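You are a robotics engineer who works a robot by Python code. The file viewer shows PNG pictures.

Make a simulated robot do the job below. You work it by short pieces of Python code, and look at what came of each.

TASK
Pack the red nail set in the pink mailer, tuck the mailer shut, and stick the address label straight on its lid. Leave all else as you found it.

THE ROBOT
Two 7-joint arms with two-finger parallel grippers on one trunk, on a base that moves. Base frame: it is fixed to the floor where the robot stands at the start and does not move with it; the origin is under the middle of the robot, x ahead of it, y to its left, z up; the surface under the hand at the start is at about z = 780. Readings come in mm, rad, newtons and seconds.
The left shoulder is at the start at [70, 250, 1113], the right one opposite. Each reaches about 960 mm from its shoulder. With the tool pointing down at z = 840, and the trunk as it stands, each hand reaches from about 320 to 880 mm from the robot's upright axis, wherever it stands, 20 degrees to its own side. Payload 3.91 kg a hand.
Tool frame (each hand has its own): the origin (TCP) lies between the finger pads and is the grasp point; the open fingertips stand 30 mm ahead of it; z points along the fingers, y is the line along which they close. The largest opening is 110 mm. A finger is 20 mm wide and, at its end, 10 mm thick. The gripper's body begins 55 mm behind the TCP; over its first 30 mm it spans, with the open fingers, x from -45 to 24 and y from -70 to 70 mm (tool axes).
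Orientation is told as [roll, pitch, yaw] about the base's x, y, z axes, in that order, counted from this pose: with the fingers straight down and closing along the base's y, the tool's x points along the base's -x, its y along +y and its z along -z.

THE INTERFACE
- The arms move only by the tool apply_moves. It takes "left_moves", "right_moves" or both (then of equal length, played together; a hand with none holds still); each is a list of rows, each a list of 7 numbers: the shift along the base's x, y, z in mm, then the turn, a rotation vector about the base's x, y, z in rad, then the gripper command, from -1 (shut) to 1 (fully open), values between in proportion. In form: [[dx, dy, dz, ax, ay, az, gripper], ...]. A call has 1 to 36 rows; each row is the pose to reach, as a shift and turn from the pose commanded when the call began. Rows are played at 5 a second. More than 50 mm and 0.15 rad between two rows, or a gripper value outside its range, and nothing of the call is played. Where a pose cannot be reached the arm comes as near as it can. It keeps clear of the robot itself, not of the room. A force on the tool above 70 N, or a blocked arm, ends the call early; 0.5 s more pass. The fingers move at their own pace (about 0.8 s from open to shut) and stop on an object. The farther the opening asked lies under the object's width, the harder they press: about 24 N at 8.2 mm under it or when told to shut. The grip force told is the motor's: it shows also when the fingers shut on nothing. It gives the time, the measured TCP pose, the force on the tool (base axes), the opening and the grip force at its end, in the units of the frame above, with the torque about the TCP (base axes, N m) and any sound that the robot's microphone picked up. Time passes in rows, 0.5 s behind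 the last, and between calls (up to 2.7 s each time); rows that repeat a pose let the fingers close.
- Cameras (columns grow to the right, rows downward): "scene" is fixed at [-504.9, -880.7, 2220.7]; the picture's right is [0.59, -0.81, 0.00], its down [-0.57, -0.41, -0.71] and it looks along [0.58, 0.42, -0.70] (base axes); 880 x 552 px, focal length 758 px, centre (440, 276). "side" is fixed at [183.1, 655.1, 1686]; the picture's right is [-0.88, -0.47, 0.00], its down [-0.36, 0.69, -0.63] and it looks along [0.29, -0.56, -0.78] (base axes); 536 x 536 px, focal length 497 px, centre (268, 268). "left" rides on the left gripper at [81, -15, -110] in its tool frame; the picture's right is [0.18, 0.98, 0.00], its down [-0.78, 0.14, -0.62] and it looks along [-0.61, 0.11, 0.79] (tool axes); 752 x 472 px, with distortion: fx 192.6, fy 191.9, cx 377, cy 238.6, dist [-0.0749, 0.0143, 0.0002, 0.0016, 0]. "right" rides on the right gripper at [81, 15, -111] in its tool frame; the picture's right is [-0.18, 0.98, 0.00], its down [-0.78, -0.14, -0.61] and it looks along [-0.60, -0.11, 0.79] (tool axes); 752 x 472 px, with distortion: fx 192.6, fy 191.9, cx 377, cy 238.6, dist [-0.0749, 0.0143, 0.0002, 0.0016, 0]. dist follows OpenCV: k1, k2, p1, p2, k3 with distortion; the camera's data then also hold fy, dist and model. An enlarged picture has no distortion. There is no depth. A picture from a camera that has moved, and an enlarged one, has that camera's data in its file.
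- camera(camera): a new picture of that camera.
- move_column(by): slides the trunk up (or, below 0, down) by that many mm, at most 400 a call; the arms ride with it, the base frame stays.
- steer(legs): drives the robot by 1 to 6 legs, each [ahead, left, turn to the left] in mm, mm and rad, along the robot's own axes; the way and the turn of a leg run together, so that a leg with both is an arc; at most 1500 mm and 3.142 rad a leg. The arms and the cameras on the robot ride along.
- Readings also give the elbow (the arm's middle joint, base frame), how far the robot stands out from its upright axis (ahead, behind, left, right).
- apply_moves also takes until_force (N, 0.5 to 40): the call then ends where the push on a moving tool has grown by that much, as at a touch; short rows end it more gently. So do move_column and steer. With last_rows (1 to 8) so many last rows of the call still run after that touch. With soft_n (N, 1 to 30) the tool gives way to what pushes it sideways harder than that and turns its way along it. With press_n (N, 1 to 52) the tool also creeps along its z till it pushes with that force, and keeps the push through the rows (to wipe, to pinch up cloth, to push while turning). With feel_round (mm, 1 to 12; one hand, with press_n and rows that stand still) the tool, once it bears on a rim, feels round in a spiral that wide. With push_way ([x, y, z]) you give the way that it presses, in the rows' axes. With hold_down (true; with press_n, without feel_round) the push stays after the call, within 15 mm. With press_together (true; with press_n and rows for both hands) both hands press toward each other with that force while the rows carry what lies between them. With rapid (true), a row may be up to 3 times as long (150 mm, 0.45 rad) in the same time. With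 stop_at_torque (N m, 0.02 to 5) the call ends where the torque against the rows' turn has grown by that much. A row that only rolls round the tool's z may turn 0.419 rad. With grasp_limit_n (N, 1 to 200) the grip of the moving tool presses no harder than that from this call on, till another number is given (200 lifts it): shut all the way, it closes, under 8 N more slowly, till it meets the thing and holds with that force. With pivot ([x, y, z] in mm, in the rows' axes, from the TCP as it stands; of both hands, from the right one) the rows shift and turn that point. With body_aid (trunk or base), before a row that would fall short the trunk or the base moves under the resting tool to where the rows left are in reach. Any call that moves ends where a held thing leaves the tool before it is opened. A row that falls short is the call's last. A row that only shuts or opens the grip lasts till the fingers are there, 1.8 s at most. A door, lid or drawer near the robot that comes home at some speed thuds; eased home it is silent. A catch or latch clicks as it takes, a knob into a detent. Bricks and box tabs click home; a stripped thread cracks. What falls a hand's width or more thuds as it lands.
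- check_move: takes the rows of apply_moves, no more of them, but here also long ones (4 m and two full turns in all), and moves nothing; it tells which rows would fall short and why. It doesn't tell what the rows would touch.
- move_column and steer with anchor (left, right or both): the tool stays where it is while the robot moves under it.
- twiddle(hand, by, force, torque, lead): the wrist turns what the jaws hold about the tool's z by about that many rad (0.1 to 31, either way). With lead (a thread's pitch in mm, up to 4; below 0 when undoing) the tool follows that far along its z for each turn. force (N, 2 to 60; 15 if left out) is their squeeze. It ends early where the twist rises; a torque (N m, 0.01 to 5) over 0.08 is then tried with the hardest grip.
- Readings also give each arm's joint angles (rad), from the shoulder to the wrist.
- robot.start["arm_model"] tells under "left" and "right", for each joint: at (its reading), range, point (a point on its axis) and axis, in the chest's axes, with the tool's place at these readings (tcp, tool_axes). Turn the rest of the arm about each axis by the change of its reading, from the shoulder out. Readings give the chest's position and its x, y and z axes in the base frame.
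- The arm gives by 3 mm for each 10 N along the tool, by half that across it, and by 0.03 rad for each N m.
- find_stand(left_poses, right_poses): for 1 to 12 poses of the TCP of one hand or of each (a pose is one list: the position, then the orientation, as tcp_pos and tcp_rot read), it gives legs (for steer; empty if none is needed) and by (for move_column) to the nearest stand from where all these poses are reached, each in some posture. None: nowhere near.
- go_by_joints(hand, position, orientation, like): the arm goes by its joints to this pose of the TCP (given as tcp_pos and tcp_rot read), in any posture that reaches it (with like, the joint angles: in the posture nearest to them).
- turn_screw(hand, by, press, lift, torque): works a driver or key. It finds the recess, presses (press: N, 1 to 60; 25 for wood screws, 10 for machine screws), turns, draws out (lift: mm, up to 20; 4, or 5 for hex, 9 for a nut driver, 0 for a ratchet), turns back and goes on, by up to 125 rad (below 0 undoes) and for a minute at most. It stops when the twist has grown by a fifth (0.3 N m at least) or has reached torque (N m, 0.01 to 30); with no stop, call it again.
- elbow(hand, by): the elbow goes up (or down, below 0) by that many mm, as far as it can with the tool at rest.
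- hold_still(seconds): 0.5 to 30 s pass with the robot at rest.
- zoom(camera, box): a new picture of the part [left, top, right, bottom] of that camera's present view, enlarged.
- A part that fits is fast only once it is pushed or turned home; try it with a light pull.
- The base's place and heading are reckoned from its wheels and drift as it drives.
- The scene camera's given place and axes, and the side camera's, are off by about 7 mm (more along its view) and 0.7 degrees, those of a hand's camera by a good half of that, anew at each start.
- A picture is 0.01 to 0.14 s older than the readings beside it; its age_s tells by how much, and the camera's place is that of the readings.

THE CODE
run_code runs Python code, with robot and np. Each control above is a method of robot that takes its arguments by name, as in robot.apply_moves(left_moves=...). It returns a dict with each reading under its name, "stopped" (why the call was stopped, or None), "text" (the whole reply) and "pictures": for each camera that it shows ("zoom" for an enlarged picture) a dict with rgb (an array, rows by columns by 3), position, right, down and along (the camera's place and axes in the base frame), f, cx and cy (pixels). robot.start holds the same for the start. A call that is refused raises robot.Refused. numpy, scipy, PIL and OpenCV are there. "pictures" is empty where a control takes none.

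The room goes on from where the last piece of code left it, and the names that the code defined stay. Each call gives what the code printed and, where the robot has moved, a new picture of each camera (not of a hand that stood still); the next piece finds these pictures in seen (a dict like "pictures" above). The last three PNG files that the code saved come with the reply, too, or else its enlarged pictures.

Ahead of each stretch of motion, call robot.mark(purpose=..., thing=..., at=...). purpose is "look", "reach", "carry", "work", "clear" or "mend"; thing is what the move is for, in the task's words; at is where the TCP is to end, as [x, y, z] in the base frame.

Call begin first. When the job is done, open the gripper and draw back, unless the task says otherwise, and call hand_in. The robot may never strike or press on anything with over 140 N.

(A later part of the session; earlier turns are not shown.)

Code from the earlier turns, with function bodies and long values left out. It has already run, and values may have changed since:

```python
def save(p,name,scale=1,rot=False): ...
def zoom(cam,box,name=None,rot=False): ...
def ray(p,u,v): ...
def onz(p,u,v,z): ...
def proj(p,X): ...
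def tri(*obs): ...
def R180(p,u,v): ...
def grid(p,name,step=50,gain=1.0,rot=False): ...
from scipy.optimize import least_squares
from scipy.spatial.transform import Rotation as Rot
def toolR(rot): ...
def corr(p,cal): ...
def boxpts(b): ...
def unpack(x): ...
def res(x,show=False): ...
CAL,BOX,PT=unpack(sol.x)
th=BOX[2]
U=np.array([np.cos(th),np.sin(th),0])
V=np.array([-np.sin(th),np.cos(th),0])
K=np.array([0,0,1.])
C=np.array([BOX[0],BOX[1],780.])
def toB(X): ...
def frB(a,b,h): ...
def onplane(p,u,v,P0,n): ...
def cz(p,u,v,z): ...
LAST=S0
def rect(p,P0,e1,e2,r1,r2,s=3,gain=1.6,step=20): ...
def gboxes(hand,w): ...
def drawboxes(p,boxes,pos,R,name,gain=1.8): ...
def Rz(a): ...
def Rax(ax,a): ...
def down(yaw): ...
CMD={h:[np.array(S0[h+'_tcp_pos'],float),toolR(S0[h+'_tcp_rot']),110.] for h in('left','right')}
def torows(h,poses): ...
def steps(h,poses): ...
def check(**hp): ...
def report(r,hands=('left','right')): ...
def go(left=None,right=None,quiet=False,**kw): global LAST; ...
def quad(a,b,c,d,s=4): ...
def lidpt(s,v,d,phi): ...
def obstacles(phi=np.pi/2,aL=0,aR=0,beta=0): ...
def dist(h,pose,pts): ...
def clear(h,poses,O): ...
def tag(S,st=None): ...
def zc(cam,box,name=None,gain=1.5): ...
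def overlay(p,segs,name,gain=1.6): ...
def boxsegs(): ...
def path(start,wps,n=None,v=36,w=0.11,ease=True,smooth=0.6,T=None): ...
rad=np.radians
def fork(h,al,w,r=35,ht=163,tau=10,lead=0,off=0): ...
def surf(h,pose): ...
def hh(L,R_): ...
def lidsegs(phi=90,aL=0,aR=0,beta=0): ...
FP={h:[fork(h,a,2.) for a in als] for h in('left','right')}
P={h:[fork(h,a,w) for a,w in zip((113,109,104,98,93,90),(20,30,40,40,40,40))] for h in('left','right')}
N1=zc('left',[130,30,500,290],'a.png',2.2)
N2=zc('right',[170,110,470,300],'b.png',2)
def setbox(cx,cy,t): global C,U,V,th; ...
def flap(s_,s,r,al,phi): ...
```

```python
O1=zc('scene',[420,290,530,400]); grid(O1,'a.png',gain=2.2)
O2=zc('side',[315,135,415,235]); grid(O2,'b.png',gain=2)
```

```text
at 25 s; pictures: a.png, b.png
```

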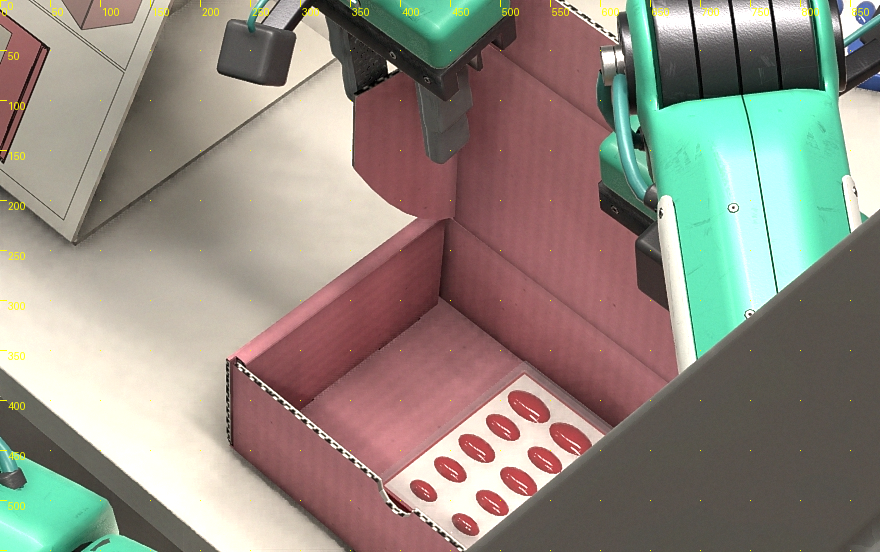

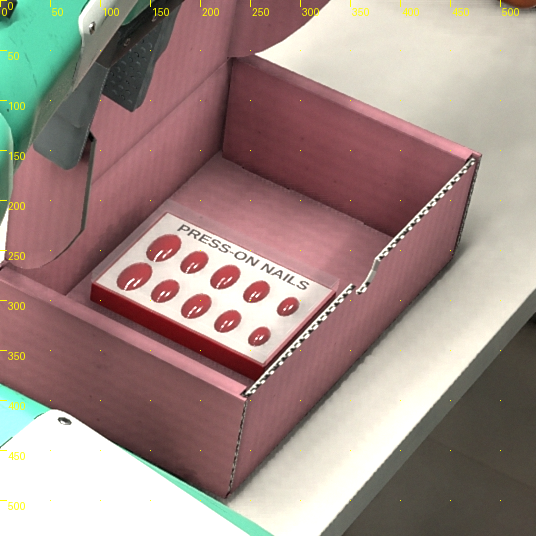

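```python
BP=dict(FLt=(-69.5,109,62.8),FLb=(-69.5,109,0),FRt=(-69.5,-109,62.8),FRb=(-69.5,-109,0),BLt=(69.5,109,62.8),BLb=(69.5,109,0),BRt=(69.5,-109,62.8),BRb=(69.5,-109,0),iBR=(66.8,-101,2.7),iBL=(66.8,101,2.7))
def fitbox(obs,apply=True):
    old=(C[0],C[1],th)
    def f(x):
        setbox(*x); r=[]
        for k,p,u,v in obs:
            o,d=ray(corr(p,CAL),u,v); e=frB(*BP[k])-o; r+=list(e-d*(e@d))
        return r
    s=least_squares(f,old,loss='soft_l1',x_scale=[1,1,.01])
    print('box',s.x.round(3).tolist(),'res',np.linalg.norm(np.reshape(f(s.x),(-1,3)),axis=1))
    setbox(*old); print('shift',toB([*s.x[:2],780]),round(s.x[2]-old[2],4))
    if apply: setbox(*s.x)
fitbox([('FLt',O1,227,359),('FLb',O1,229,446),('iBL',O1,440,296),('FLt',O2,243,398),('FLb',O2,227,499),('FRt',O2,481,154),('FRb',O2,457,249),('iBR',O2,223,153),('FLt',N1,572,38),('iBR',N1,265,204),('BRb',N2,529,132),('BLb',N2,172,208),('FRt',N2,562,354),('FLt',N2,275,391)])
print(toB(cz(N2,486,213,780+192)),toB(cz(N2,463,218,780+198)),toB(cz(N2,300,322,780+255)),toB(cz(N2,5,372,780+255)),toB(cz(N1,48,372,780+198)),toB(cz(O1,353,166,780+122.5)),toB(cz(O1,355,95,780+173)))
def nut(h,phi,s,v,w,tau=35,back=1.3,lean=0):
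    sg=1 if h=='left' else -1; ph=rad(phi); t=rad(tau)
    es=-np.cos(ph)*U+np.sin(ph)*K; f=sg*V
    z=-es*np.cos(t)-f*np.sin(t); x=sg*(f*np.cos(t)-es*np.sin(t)); y=np.cross(z,x)
    tip=lidpt(s,sg*v,w/2-back,ph)
    return [tip-30*z,np.array([x,y,z]).T,w]
def lift(p,dz,w=None): return [p[0]+dz*K,p[1],p[2] if w is None else w]
PH=88
W1={h:[fork(h,82,46,r=38,ht=192,off=0),nut(h,PH,122,143,50,tau=14,back=2),nut(h,PH,92,146,42,tau=20,back=8)] for h in('left','right')}
P1={h:path(CMD[h],W1[h],n=21) for h in W1}
O=obstacles(rad(PH),rad(57),rad(57))
for h in P1: print(steps(h,P1[h]),clear(h,P1[h],O)); print([dist(h,p,O['flapL' if h=='left' else 'flapR']) for p in P1[h]])
W2={h:[nut(h,PH,88,108,36,tau=30,back=6),nut(h,PH,88,88,26,back=4),nut(h,PH,88,88,18)] for h in W1}
P2={h:path(W1[h][-1],W2[h],n=8) for h in W1}
for h in P1: print(clear(h,P2[h],O))
P3={h:[nut(h,p,88,88,18) for p in(75,60,45,30,18)] for h in W1}
for h in P1:
    for p,q_ in zip((75,60,45,30,18),P3[h]): print(h,p,clear(h,[q_],obstacles(rad(p),rad(140),rad(140))))
print(check(**{h:P1[h]+P2[h]+P3[h] for h in W1}))
```

```text
box [454.358, -327.705, -0.173] res [ 0.1  1.6  0.9  2.5  0.6  1.4  2.7  1.4  0.4  0.4  2.9 41.7  2.1  2. ]
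shift [-1.  3.  0.] -0.0071
[ 63.6 -97.5 192. ] [ 64.7 -91.9 198. ] [ 65.9 -73.3 255. ] [ 64.7 -15.3 255. ] [ 63.8 -91.7 198. ] [ 19.1 116.9 122.5] [ 17.5 115.6 173. ]
(21, np.float64(12.6), 0.106) {'walls': (98.8, 1, 20), 'lid': (21.0, 1, 0), 'tuck': (21.2, 6, 0), 'flapL': (-4.1, 0, 0), 'flapR': (155.6, 4, 0), 'card': (37.3, 7, 20)}
[(-4.1, 0), (3.0, 0), (12.5, 0), (16.7, 0), (17.7, 0), (19.5, 0), (21.7, 0), (23.2, 0), (24.6, 0), (22.3, 1), (19.4, 1), (17.1, 1), (15.4, 1), (15.0, 1), (15.1, 1), (15.4, 1), (15.9, 1), (15.5, 1), (9.8, 1), (8.1, 1), (9.3, 1)]
(21, np.float64(12.5), 0.105) {'walls': (98.8, 1, 20), 'lid': (20.3, 1, 0), 'tuck': (24.2, 3, 0), 'flapL': (159.7, 4, 0), 'flapR': (0.1, 0, 0), 'card': (303.7, 5, 0)}
[(0.1, 0), (5.3, 0), (13.7, 0), (16.8, 0), (17.9, 0), (19.7, 0), (21.9, 0), (23.4, 0), (24.7, 0), (22.1, 1), (19.2, 1), (17.0, 1), (15.4, 1), (15.0, 1), (15.1, 1), (15.4, 1), (15.9, 1), (15.4, 1), (9.7, 1), (8.1, 1), (9.3, 1)]
{'walls': (82.6, 1, 5), 'lid': (-0.2, 0, 7), 'tuck': (9.7, 2, 7), 'flapL': (-6.7, 3, 7), 'flapR': (178.3, 0, 7), 'card': (12.3, 7, 7)}
{'walls': (82.6, 1, 5), 'lid': (-0.2, 2, 7), 'tuck': (9.7, 2, 7), 'flapL': (178.3, 0, 7), 'flapR': (-6.7, 3, 7), 'card': (333.2, 1, 7)}
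left 75 {'walls': (74.0, 1, 0), 'lid': (-0.2, 2, 0), 'tuck': (9.7, 2, 0), 'flapL': (1.0, 1, 0), 'flapR': (137.9, 1, 0), 'card': (33.8, 7, 0)}
left 60 {'walls': (59.4, 1, 0), 'lid': (-0.2, 2, 0), 'tuck': (9.7, 2, 0), 'flapL': (1.0, 1, 0), 'flapR': (137.9, 1, 0), 'card': (54.2, 7, 0)}
left 45 {'walls': (40.9, 1, 0), 'lid': (-0.2, 0, 0), 'tuck': (9.7, 2, 0), 'flapL': (1.0, 1, 0), 'flapR': (137.9, 1, 0), 'card': (66.8, 7, 0)}
left 30 {'walls': (19.9, 1, 0), 'lid': (-0.2, 2, 0), 'tuck': (9.7, 2, 0), 'flapL': (1.0, 1, 0), 'flapR': (137.9, 1, 0), 'card': (70.5, 7, 0)}
left 18 {'walls': (3.3, 1, 0), 'lid': (-0.2, 0, 0), 'tuck': (9.7, 2, 0), 'flapL': (1.0, 1, 0), 'flapR': (137.9, 1, 0), 'card': (58.8, 7, 0)}
right 75 {'walls': (74.0, 1, 0), 'lid': (-0.2, 0, 0), 'tuck': (9.7, 2, 0), 'flapL': (137.9, 1, 0), 'flapR': (1.0, 1, 0), 'card': (333.2, 0, 0)}
right 60 {'walls': (59.4, 1, 0), 'lid': (-0.2, 2, 0), 'tuck': (9.7, 2, 0), 'flapL': (137.9, 1, 0), 'flapR': (1.0, 1, 0), 'card': (333.5, 0, 0)}
right 45 {'walls': (40.9, 1, 0), 'lid': (-0.2, 0, 0), 'tuck': (9.7, 2, 0), 'flapL': (137.9, 1, 0), 'flapR': (1.0, 1, 0), 'card': (334.1, 0, 0)}
right 30 {'walls': (19.9, 1, 0), 'lid': (-0.2, 2, 0), 'tuck': (9.7, 2, 0), 'flapL': (137.9, 1, 0), 'flapR': (1.0, 1, 0), 'card': (334.6, 1, 0)}
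right 18 {'walls': (3.3, 1, 0), 'lid': (-0.2, 0, 0), 'tuck': (9.7, 2, 0), 'flapL': (137.9, 1, 0), 'flapR': (1.0, 1, 0), 'card': (333.9, 1, 0)}
every row is in reach
at 25 s; pictures: scene, side
```

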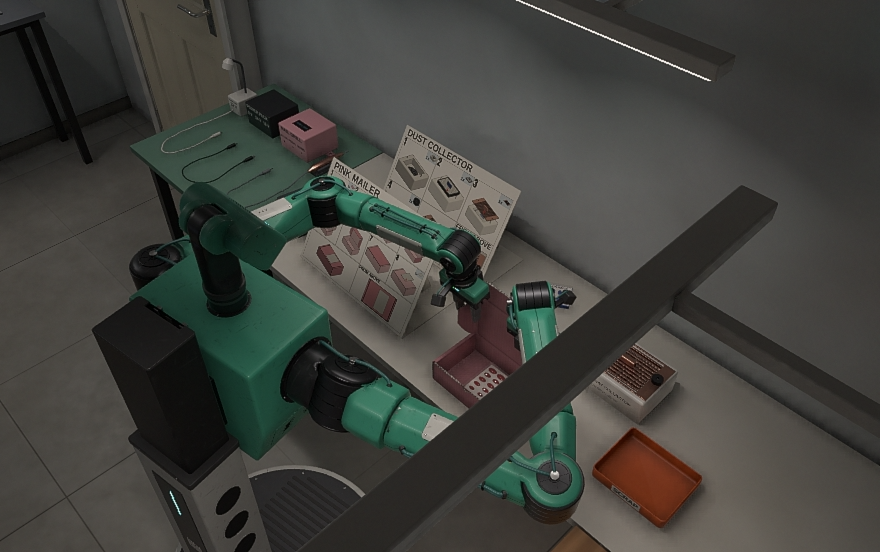

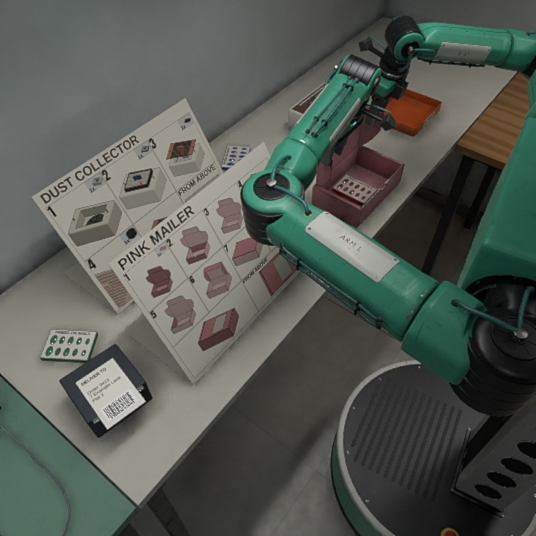

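```python
W1={h:[fork(h,80,52,r=38,ht=192,off=0),nut(h,PH,122,146,50,tau=14,back=4),nut(h,PH,92,150,42,tau=20,back=8)] for h in('left','right')}
P1={h:path(CMD[h],W1[h],n=18) for h in W1}
for h in P1:
    P1[h][0][2]=52; P1[h][1][2]=52; print(steps(h,P1[h]))
robot.mark(purpose='reach',thing="pink mailer's lid and side flaps",at=W1['right'][-1][0].tolist())
r=go(**P1)
print([toB(CMD[h][0]) for h in P1])
N1=zc('left',[270,110,470,270],'a.png',1.8); N2=zc('right',[250,110,470,270],'b.png',1.8)
```

```text
(18, np.float64(13.8), 0.124)
(18, np.float64(13.8), 0.123)
t 29.0 stopped: None {}
  left [534.0, -175.7, 961.9] B [ 52.3 163.4 181.9] [0.037, -0.349, -1.762] F [0.5, -0.1, 0.4] M [0.03, -0.02, 0.03] w 42.4 0.1 elbow [466.6, 250.7, 1071.4] q [1.45, 0.045, -1.354, 1.515, 1.504, -1.428, -0.309]
  right [477.6, -494.5, 963.3] B [  51.6 -160.3  183.3] [0.037, 0.344, -1.728] F [0.6, -0.3, 0.4] M [-0.02, -0.01, 0.0] w 41.7 0.1 elbow [101.4, -646.8, 1109.2] q [0.953, 1.538, -0.859, 1.859, -1.276, 1.475, -1.094]
[array([ 50.8, 160.3, 184. ]), array([  50.8, -160.3,  184. ])]
at 29 s; pictures: scene, right, left, side, a.png, b.png
```

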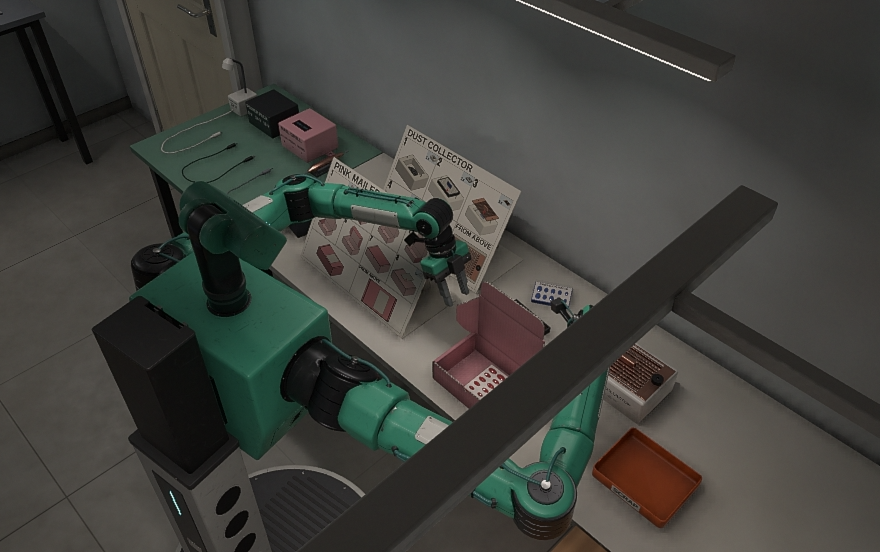

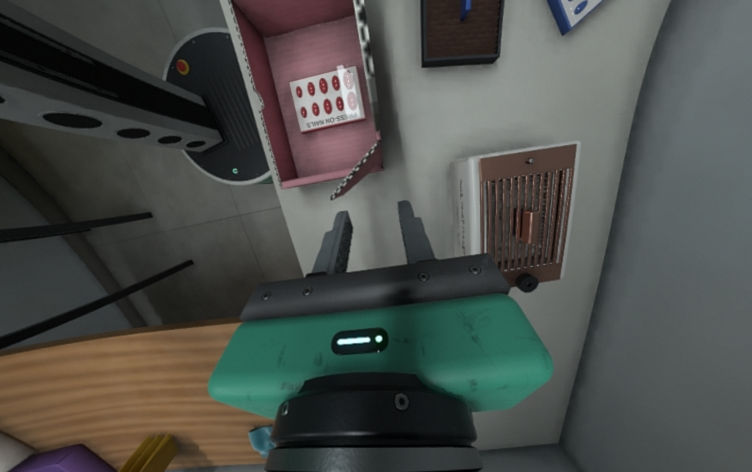

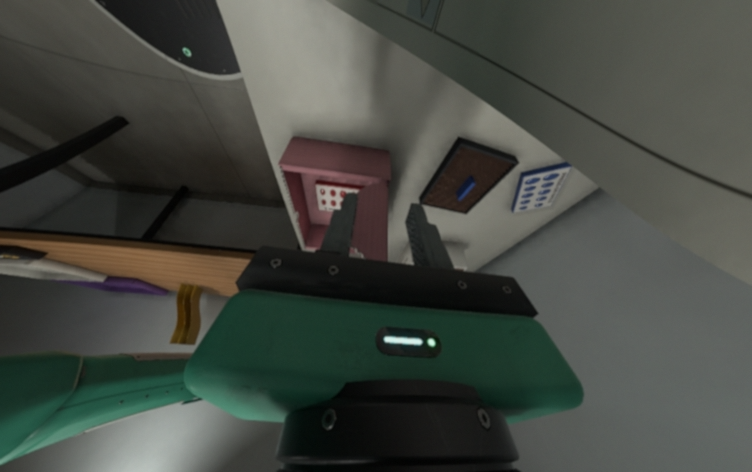

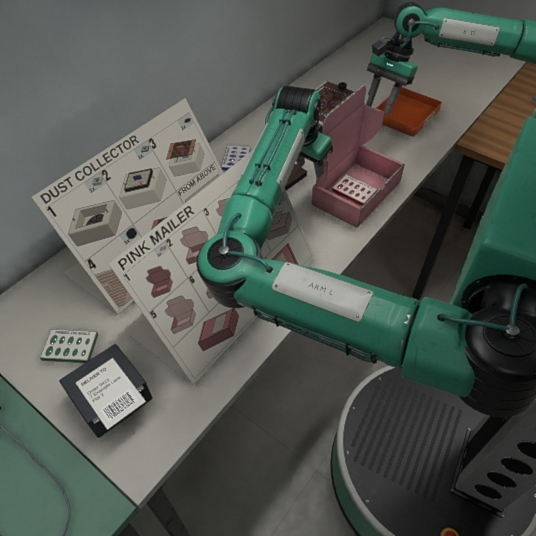

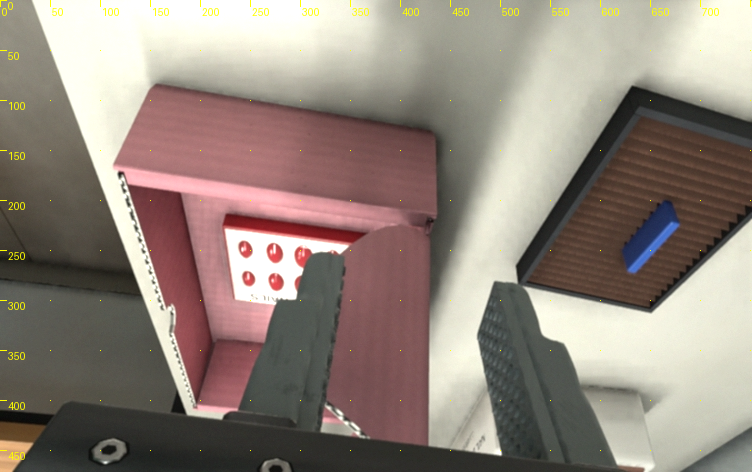

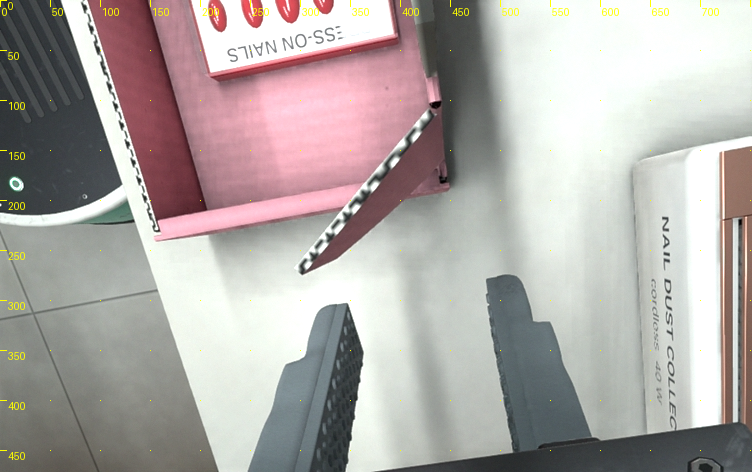

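```python
fitbox([('FLb',N1,153,85),('BLb',N1,436,133),('FLt',N1,114,165),('BLt',N1,437,218),('FRt',N2,155,240),('BRt',N2,450,190)],apply=False)
print(toB(cz(N2,433,111,780+192)),toB(cz(N2,299,272,780+173.5)),toB(cz(N2,434,102,780+198)))
print([toB(onplane(N1,u,v,frB(0,99,0),V)) for u,v in[(430,240),(429,340),(428,440)]])
for h,p in(('left',N1),('right',N2)):
    s=1 if h=='right' else -1
    print(h,'tcp from camera',toB(p['position']-p['toolR']@np.array([81.3,s*15.2,-110.5])))
O1=zc('scene',[410,220,560,400]); overlay(O1,boxsegs()+lidsegs(88,56,56),'a.png',2)
```

```text
box [453.972, -330.373, -0.188] res [1.2 1.1 0.5 1.  0.5 0.5]
shift [ 0.1 -2.7  0. ] -0.0147
[ 64.4 -99.3 192. ] [  22.8 -128.7  173.5] [ 64.8 -98.7 198. ]
[array([69.9, 99. , 71.6]), array([ 69.1,  99. , 128.6]), array([ 68.5,  99. , 173.2])]
left tcp from camera [ 52.3 161.5 183.2]
right tcp from camera [  50.7 -160.   182.1]
at 29 s; pictures: a.png
```

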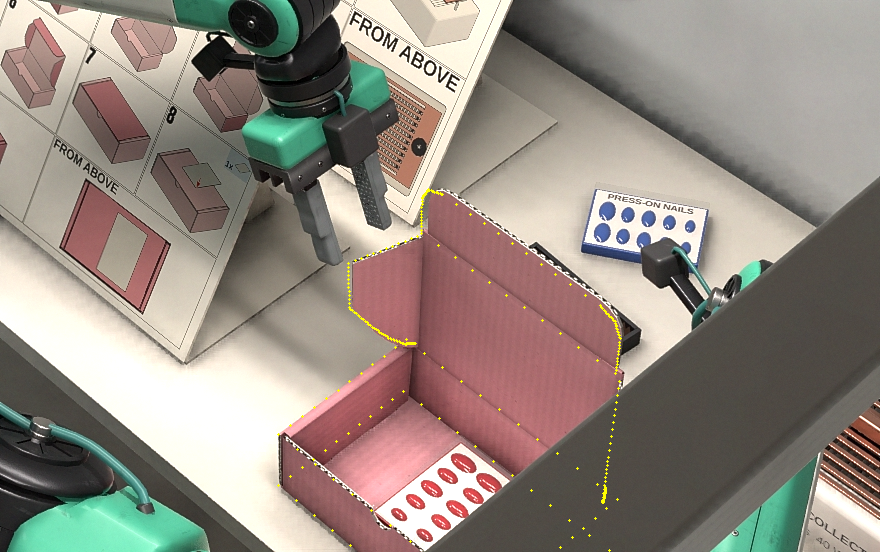

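```python
setbox(454.2,-329.0,-0.181)
PH=89
W2={h:[nut(h,PH,90,134,42,tau=27,back=14),nut(h,PH,88,108.5,42,tau=32,back=9),nut(h,PH,88,97,36,tau=34,back=4),nut(h,PH,88,88,26,tau=34,back=1.5),nut(h,PH,88,87,19,tau=34)] for h in W1}
P2={h:path(CMD[h],W2[h],T=[2,3,1.5,1.5,1],n=11,smooth=.3) for h in W1}
for h in P2: print(steps(h,P2[h]),clear(h,P2[h],{'card':O['card']}))
if clear('left',P2['left'],{'card':O['card']})['card'][0]>5:
    robot.mark(purpose='work',thing="pink mailer's side flaps",at=W2['right'][-1][0].tolist())
    r=go(**P2)
    N1=zc('left',[270,110,470,270],'a.png',1.8); N2=zc('right',[250,110,470,270],'b.png',1.8)
    O1=zc('scene',[410,220,560,400]); overlay(O1,boxsegs()+lidsegs(PH,140,140),'c.png',2)
```

```text
(11, np.float64(8.6), 0.052) {'card': (12.8, 7, 7)}
(11, np.float64(8.6), 0.052) {'card': (332.8, 7, 10)}
t 31.5 stopped: None {}
  left [528.9, -234.1, 955.5] B [ 56.4 106.8 175.5] [0.014, -0.592, -1.761] F [-0.1, 4.2, -0.8] M [-0.04, 0.07, -0.01] w 18.9 0.8 elbow [462.2, 223.3, 1032.5] q [1.358, -0.017, -1.299, 1.44, 1.51, -1.248, -0.368]
  right [491.6, -442.9, 956.7] B [  57.3 -105.3  176.7] [0.019, 0.586, -1.74] F [-0.6, -3.6, -0.6] M [-0.06, 0.04, 0.04] w 18.8 0.5 elbow [114.0, -648.8, 1093.9] q [0.911, 1.501, -0.862, 1.859, -1.093, 1.33, -1.103]
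at 32 s; pictures: scene, right, left, side, a.png, b.png, c.png
```

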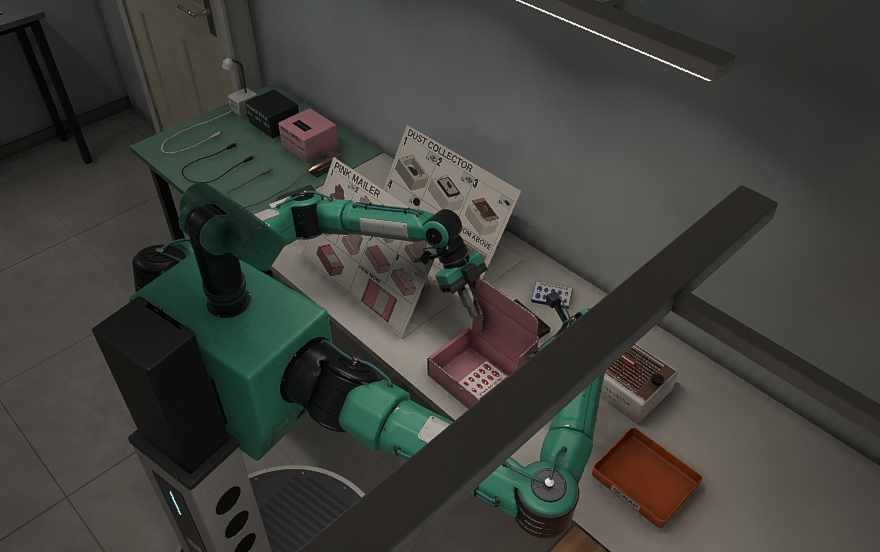

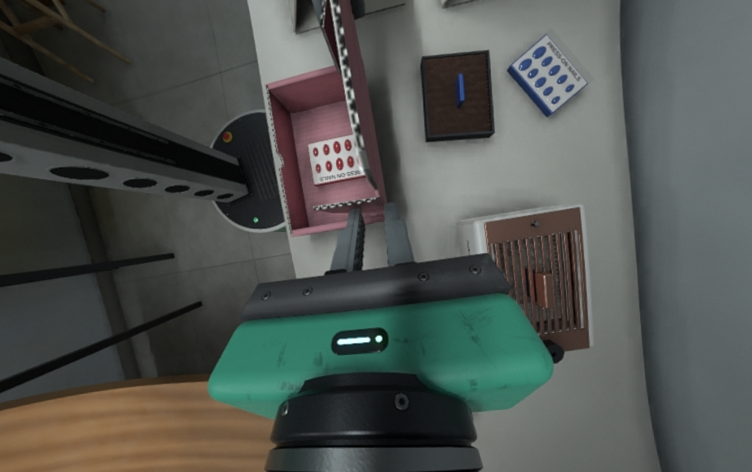

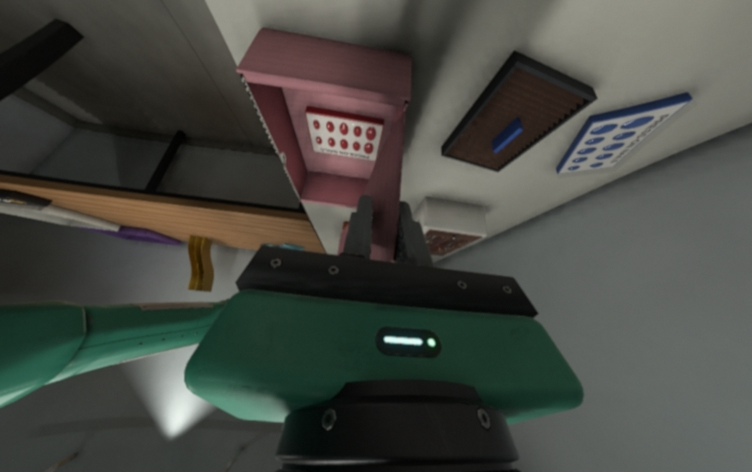

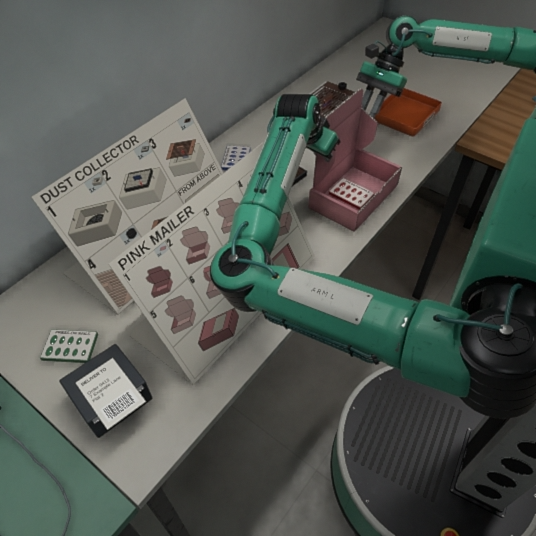

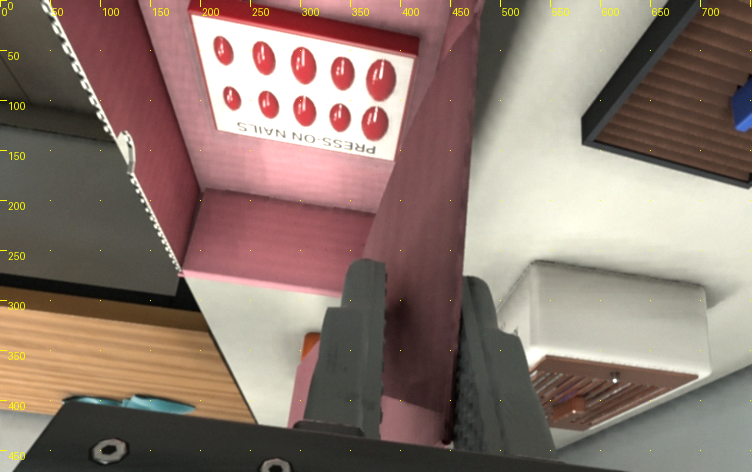

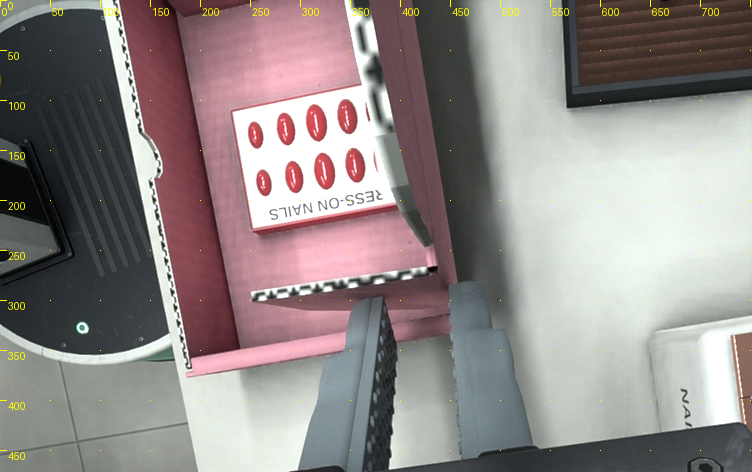

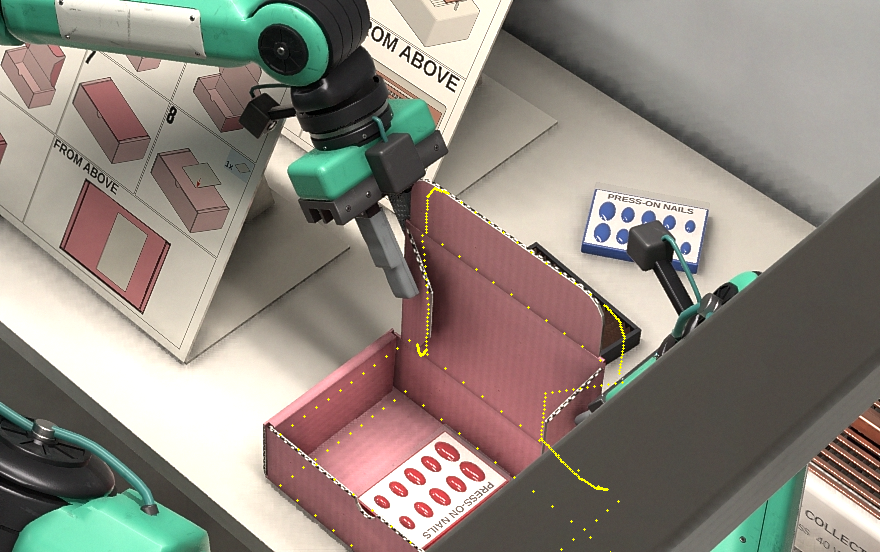

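```python
tag(seen)
O2=zc('side',[300,130,410,240],'a.png',1.8); N3=zc('left',[225,15,425,215],'b.png',1.6); N4=zc('right',[255,55,415,250],'c.png',1.6)
fitbox([('FLt',O1,263,426),('FLb',O1,265,475),('iBL',O1,394,386),('FRt',N2,186,377),('FRt',N1,180,274)],apply=False)
print(toB(cz(N2,428,270,780+192)),toB(cz(N2,251,296,780+173.5)))
```

```text
box [455.399, -313.105, -0.169] res [1.3 1.1 1.1 1.8 1.5]
shift [-1.7 15.9  0. ] 0.0122
[ 63.2 -80.4 192. ] [ 13.2 -76.9 173.5]
at 32 s; pictures: a.png, b.png, c.png
```

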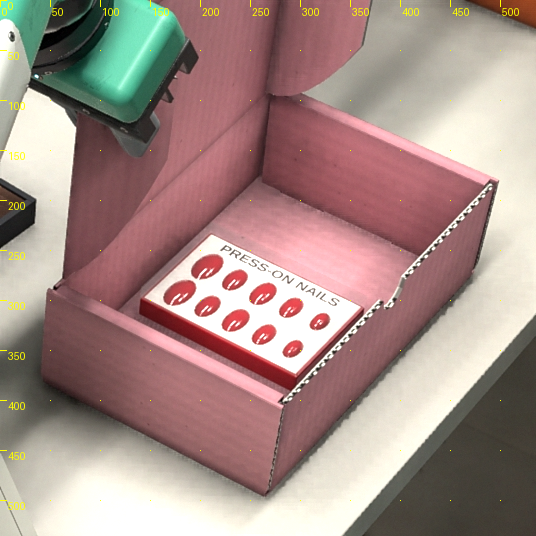

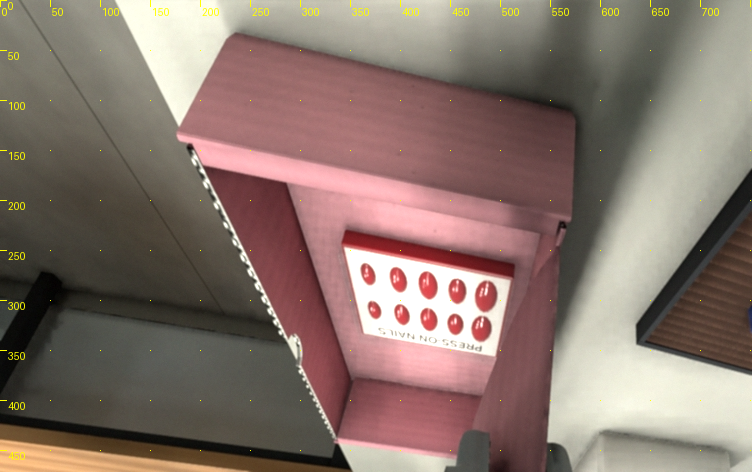

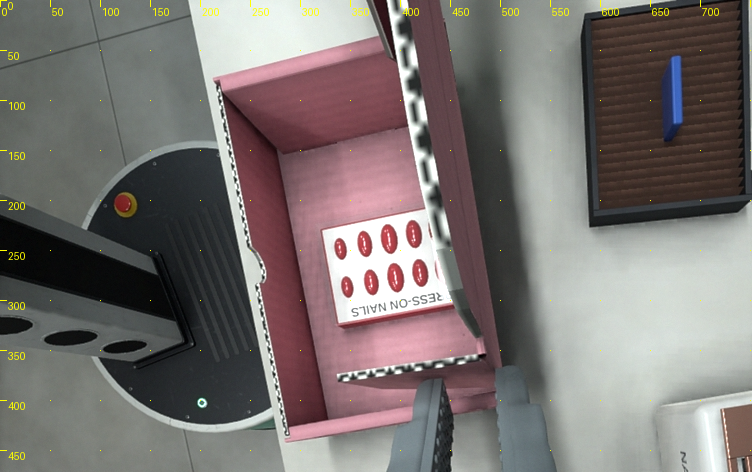

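```python
def fit6(obs):
    B0=np.array([U,V,K]).T
    def f(x):
        r=[]; Rm=Rot.from_rotvec(x[3:]/100).as_matrix()
        for k,p,u,v in obs:
            o,d=ray(corr(p,CAL),u,v); e=C+B0@(x[:3]+Rm@np.array(BP[k]))-o; r+=list(e-d*(e@d))
        return r
    s=least_squares(f,np.zeros(6),loss='soft_l1'); print('6dof',s.x[:3],np.degrees(s.x[3:]/100),np.linalg.norm(np.reshape(f(s.x),(-1,3)),axis=1))
obs=[('FLt',O1,263,426),('FLb',O1,265,475),('iBL',O1,394,386),('FRt',N2,186,377),('FLt',O2,283,406),('FLb',O2,266,495),('FRt',O2,498,180),('FRb',O2,475,273),('BLb',O2,41,381),('BLt',O2,46,290),('iBR',O2,261,178),('FLb',N3,232,33),('BLb',N3,575,113),('FLt',N3,177,134),('BLt',N3,572,219),('FLt',N4,214,78)]
fit6(obs); fitbox(obs)
for h in('left','right'):
    tip=np.array(LAST[h+'_tcp_pos'])+30*toolR(LAST[h+'_tcp_rot'])[:,2]; print(h,toB(tip),toB(CMD[h][0]+30*CMD[h][1][:,2]))
```

```text
6dof [-1.2 16.  -0. ] [ 0.5 -0.   0.7] [2.2 0.1 0.2 2.5 1.2 1.2 1.4 1.3 3.  3.8 0.4 2.8 2.3 1.8 2.4 2.4]
box [455.946, -313.278, -0.17] res [1.9 0.8 0.9 2.1 0.8 1.  1.  2.2 2.7 3.3 1.1 3.1 2.6 2.7 3.3 2.7]
shift [-1.1 15.8  0. ] 0.0113
left [ 58.6  73.6 150.6] [ 60.2  70.5 152.1]
right [  57.6 -105.1  151.7] [  58.2 -103.4  152.1]
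at 32 s; pictures: none, as the robot has not moved
```

```python
Rw=[nut('right',89,88,104,34,tau=34,back=3),nut('right',89,88,103,36,tau=34,back=3),nut('right',88.5,88,97,36,tau=34,back=3),nut('right',88,88,91,31,tau=34,back=2),nut('right',87,88,87,26,tau=34),nut('right',86,88,85,20,tau=34)]
Lw=[nut('left',p,88,70.5,19,tau=34,back=2) for p in(89,89,88.5,88,87,86)]
for p,s,t in((84,84,34),(81,80,34.5),(78,77,35),(74,76,35.5),(70,76,36),(66,76,37),(62,76,37.5)):
    Rw.append(nut('right',p,88,85,20,tau=34)); Lw.append(nut('left',p,s,70.5,19,tau=t))
print(clear('left',Lw,{'card':O['card']}),steps('left',Lw),steps('right',Rw))
robot.mark(purpose='work',thing="pink mailer's lid",at=nut('right',30,88,85,20,tau=34)[0].tolist())
r=go(left=Lw,right=Rw)
N1=zc('left',[225,0,525,280]); overlay(N1,boxsegs()+lidsegs(62,155,140),'a.png',1.8); N2=zc('right',[250,60,520,280]); overlay(N2,boxsegs()+lidsegs(62,155,140),'b.png',1.8)
O1=zc('scene',[400,230,560,410]); overlay(O1,boxsegs()+lidsegs(62,155,140),'c.png',2)
```

```text
{'card': (14.8, 7, 0)} (13, np.float64(7.3), 0.072) (13, np.float64(7.9), 0.07)
t 34.6 stopped: None {}
  left [484.2, -226.3, 928.5] B [ 13.2  90.5 148.5] [0.585, -0.568, -2.079] F [1.5, 2.2, 2.7] M [0.0, 0.07, -0.04] w 19.5 1.7 elbow [458.0, 269.1, 1010.9] q [1.309, 0.094, -1.452, 1.82, 0.927, -1.031, -0.126]
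  right [446.6, -415.7, 939.4] B [   8.1 -102.5  159.4] [0.561, 0.516, -1.431] F [-1.7, -0.6, 2.3] M [0.01, 0.05, 0.07] w 20.8 2.2 elbow [20.9, -643.6, 1163.6] q [0.906, 1.789, -1.096, 2.204, -1.182, 0.674, -1.33]
at 35 s; pictures: scene, right, left, side, a.png, b.png, c.png
```

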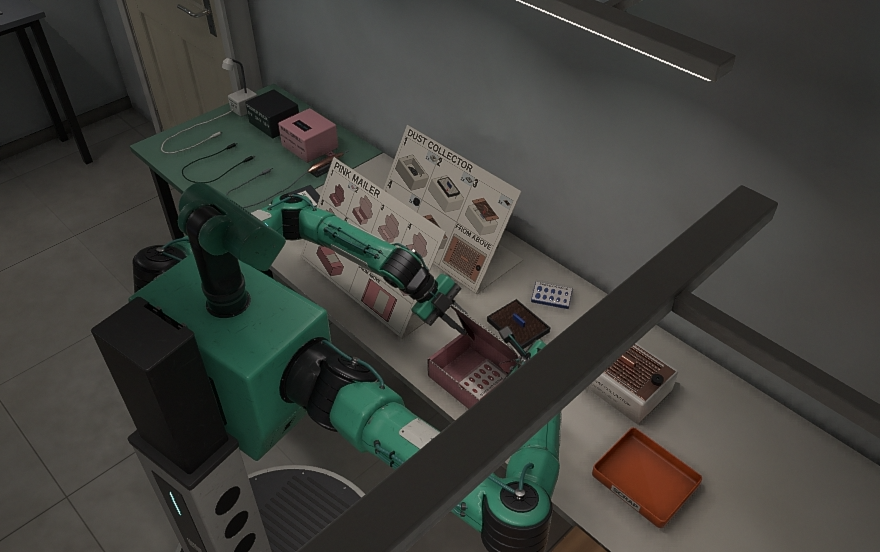

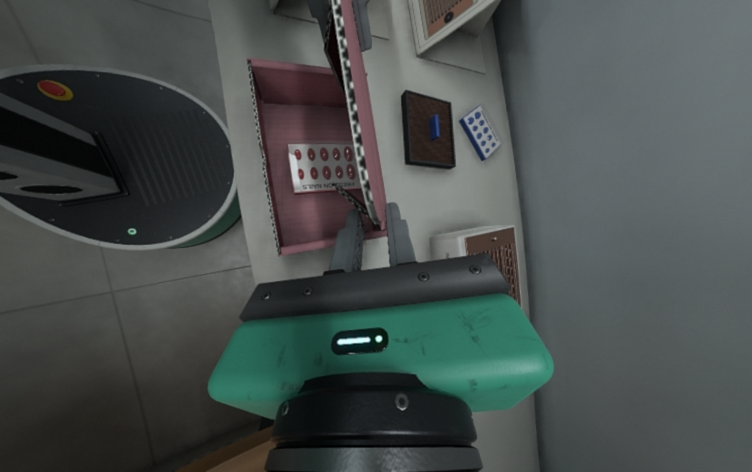

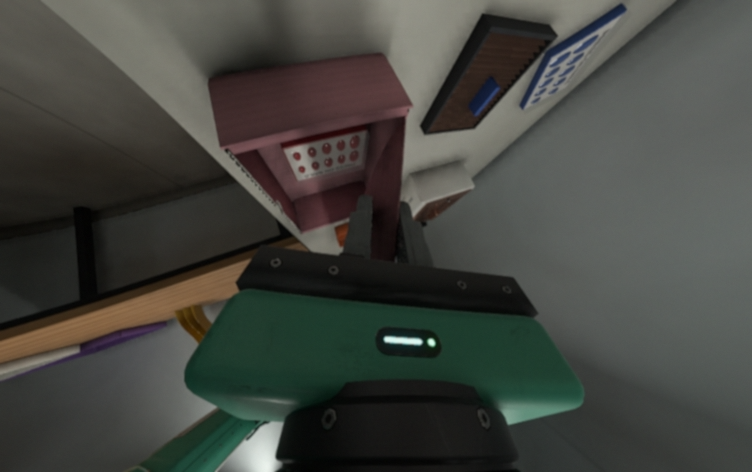

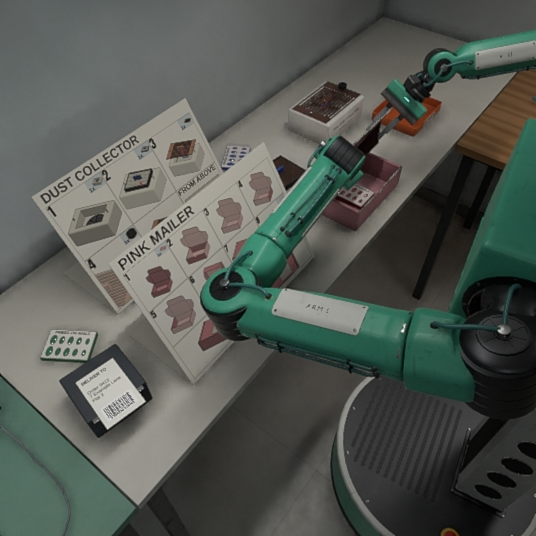

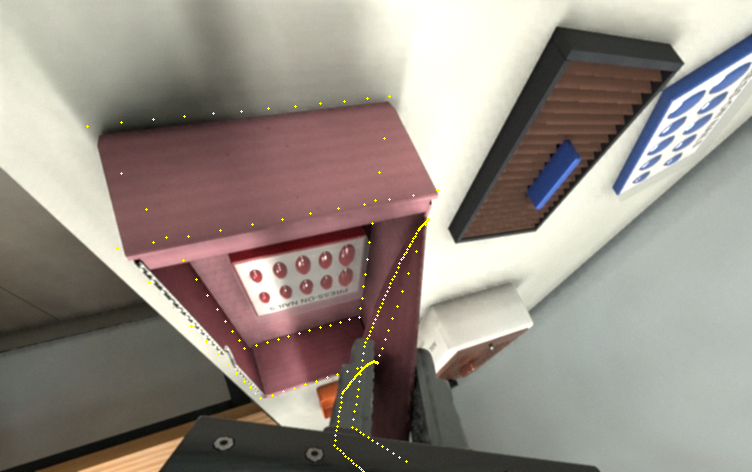

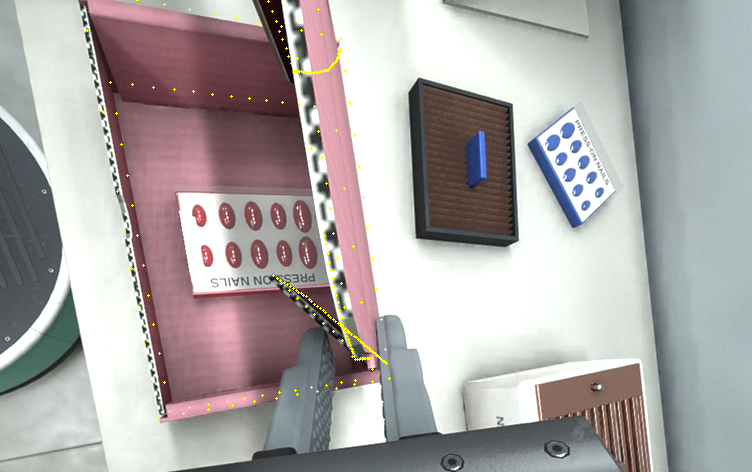

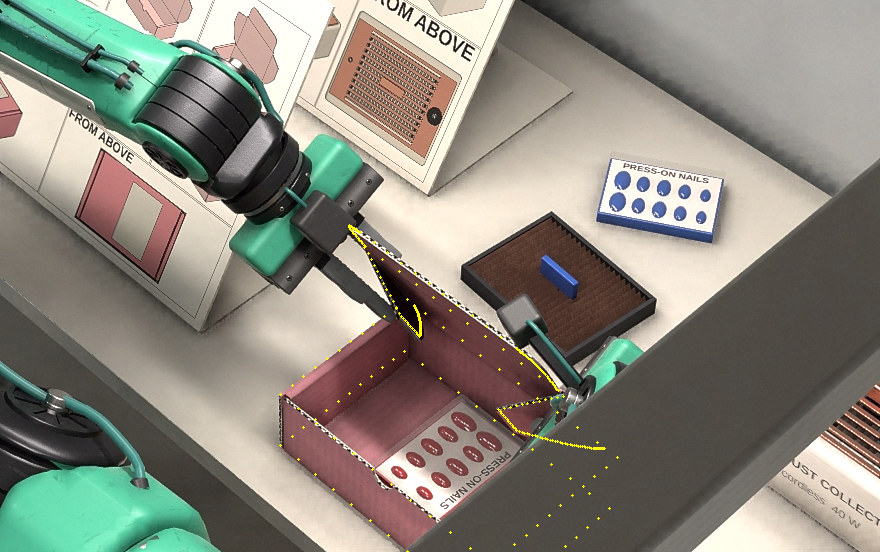

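```python
setbox(C[0]+0.5,C[1]-1.0,th-0.004)
phs=[59,55,50.5,46,41.5,37,33,30,28]
Rw=[nut('right',p,88,84.5,20,tau=34) for p in phs]; Lw=[nut('left',p,75,71,19,tau=37.5+4.5*(62-p)/34) for p in phs]
print(clear('left',Lw,{'card':O['card']}),steps('left',Lw),steps('right',Rw))
r=go(left=Lw,right=Rw)
N1=zc('left',[175,0,525,280]); overlay(N1,boxsegs()+lidsegs(28,155,140),'a.png',1.8); N2=zc('right',[250,0,520,300]); overlay(N2,boxsegs()+lidsegs(28,155,140),'b.png',1.8)
O1=zc('scene',[400,280,540,410]); overlay(O1,boxsegs()+lidsegs(28,155,140),'c.png',2)
```

```text
{'card': (36.5, 7, 8)} (9, np.float64(7.8), 0.079) (9, np.float64(8.9), 0.079)
t 36.7 stopped: None {}
  left [450.3, -220.5, 881.5] B [-22.3  91.3 101.5] [1.198, -0.319, -2.421] F [0.9, 0.3, 2.5] M [-0.01, 0.0, -0.02] w 19.4 2.5 elbow [421.0, 289.8, 929.5] q [1.087, 0.152, -1.614, 1.984, 0.026, -0.941, -0.049]
  right [403.5, -408.8, 890.6] B [ -35.8 -102.3  110.6] [1.154, 0.26, -1.208] F [-0.3, -0.1, 0.8] M [-0.04, 0.03, 0.02] w 20.5 1.5 elbow [-5.4, -632.4, 1194.4] q [0.761, 1.901, -1.484, 2.365, -1.494, -0.269, -1.662]
at 37 s; pictures: scene, right, left, side, a.png, b.png, c.png
```

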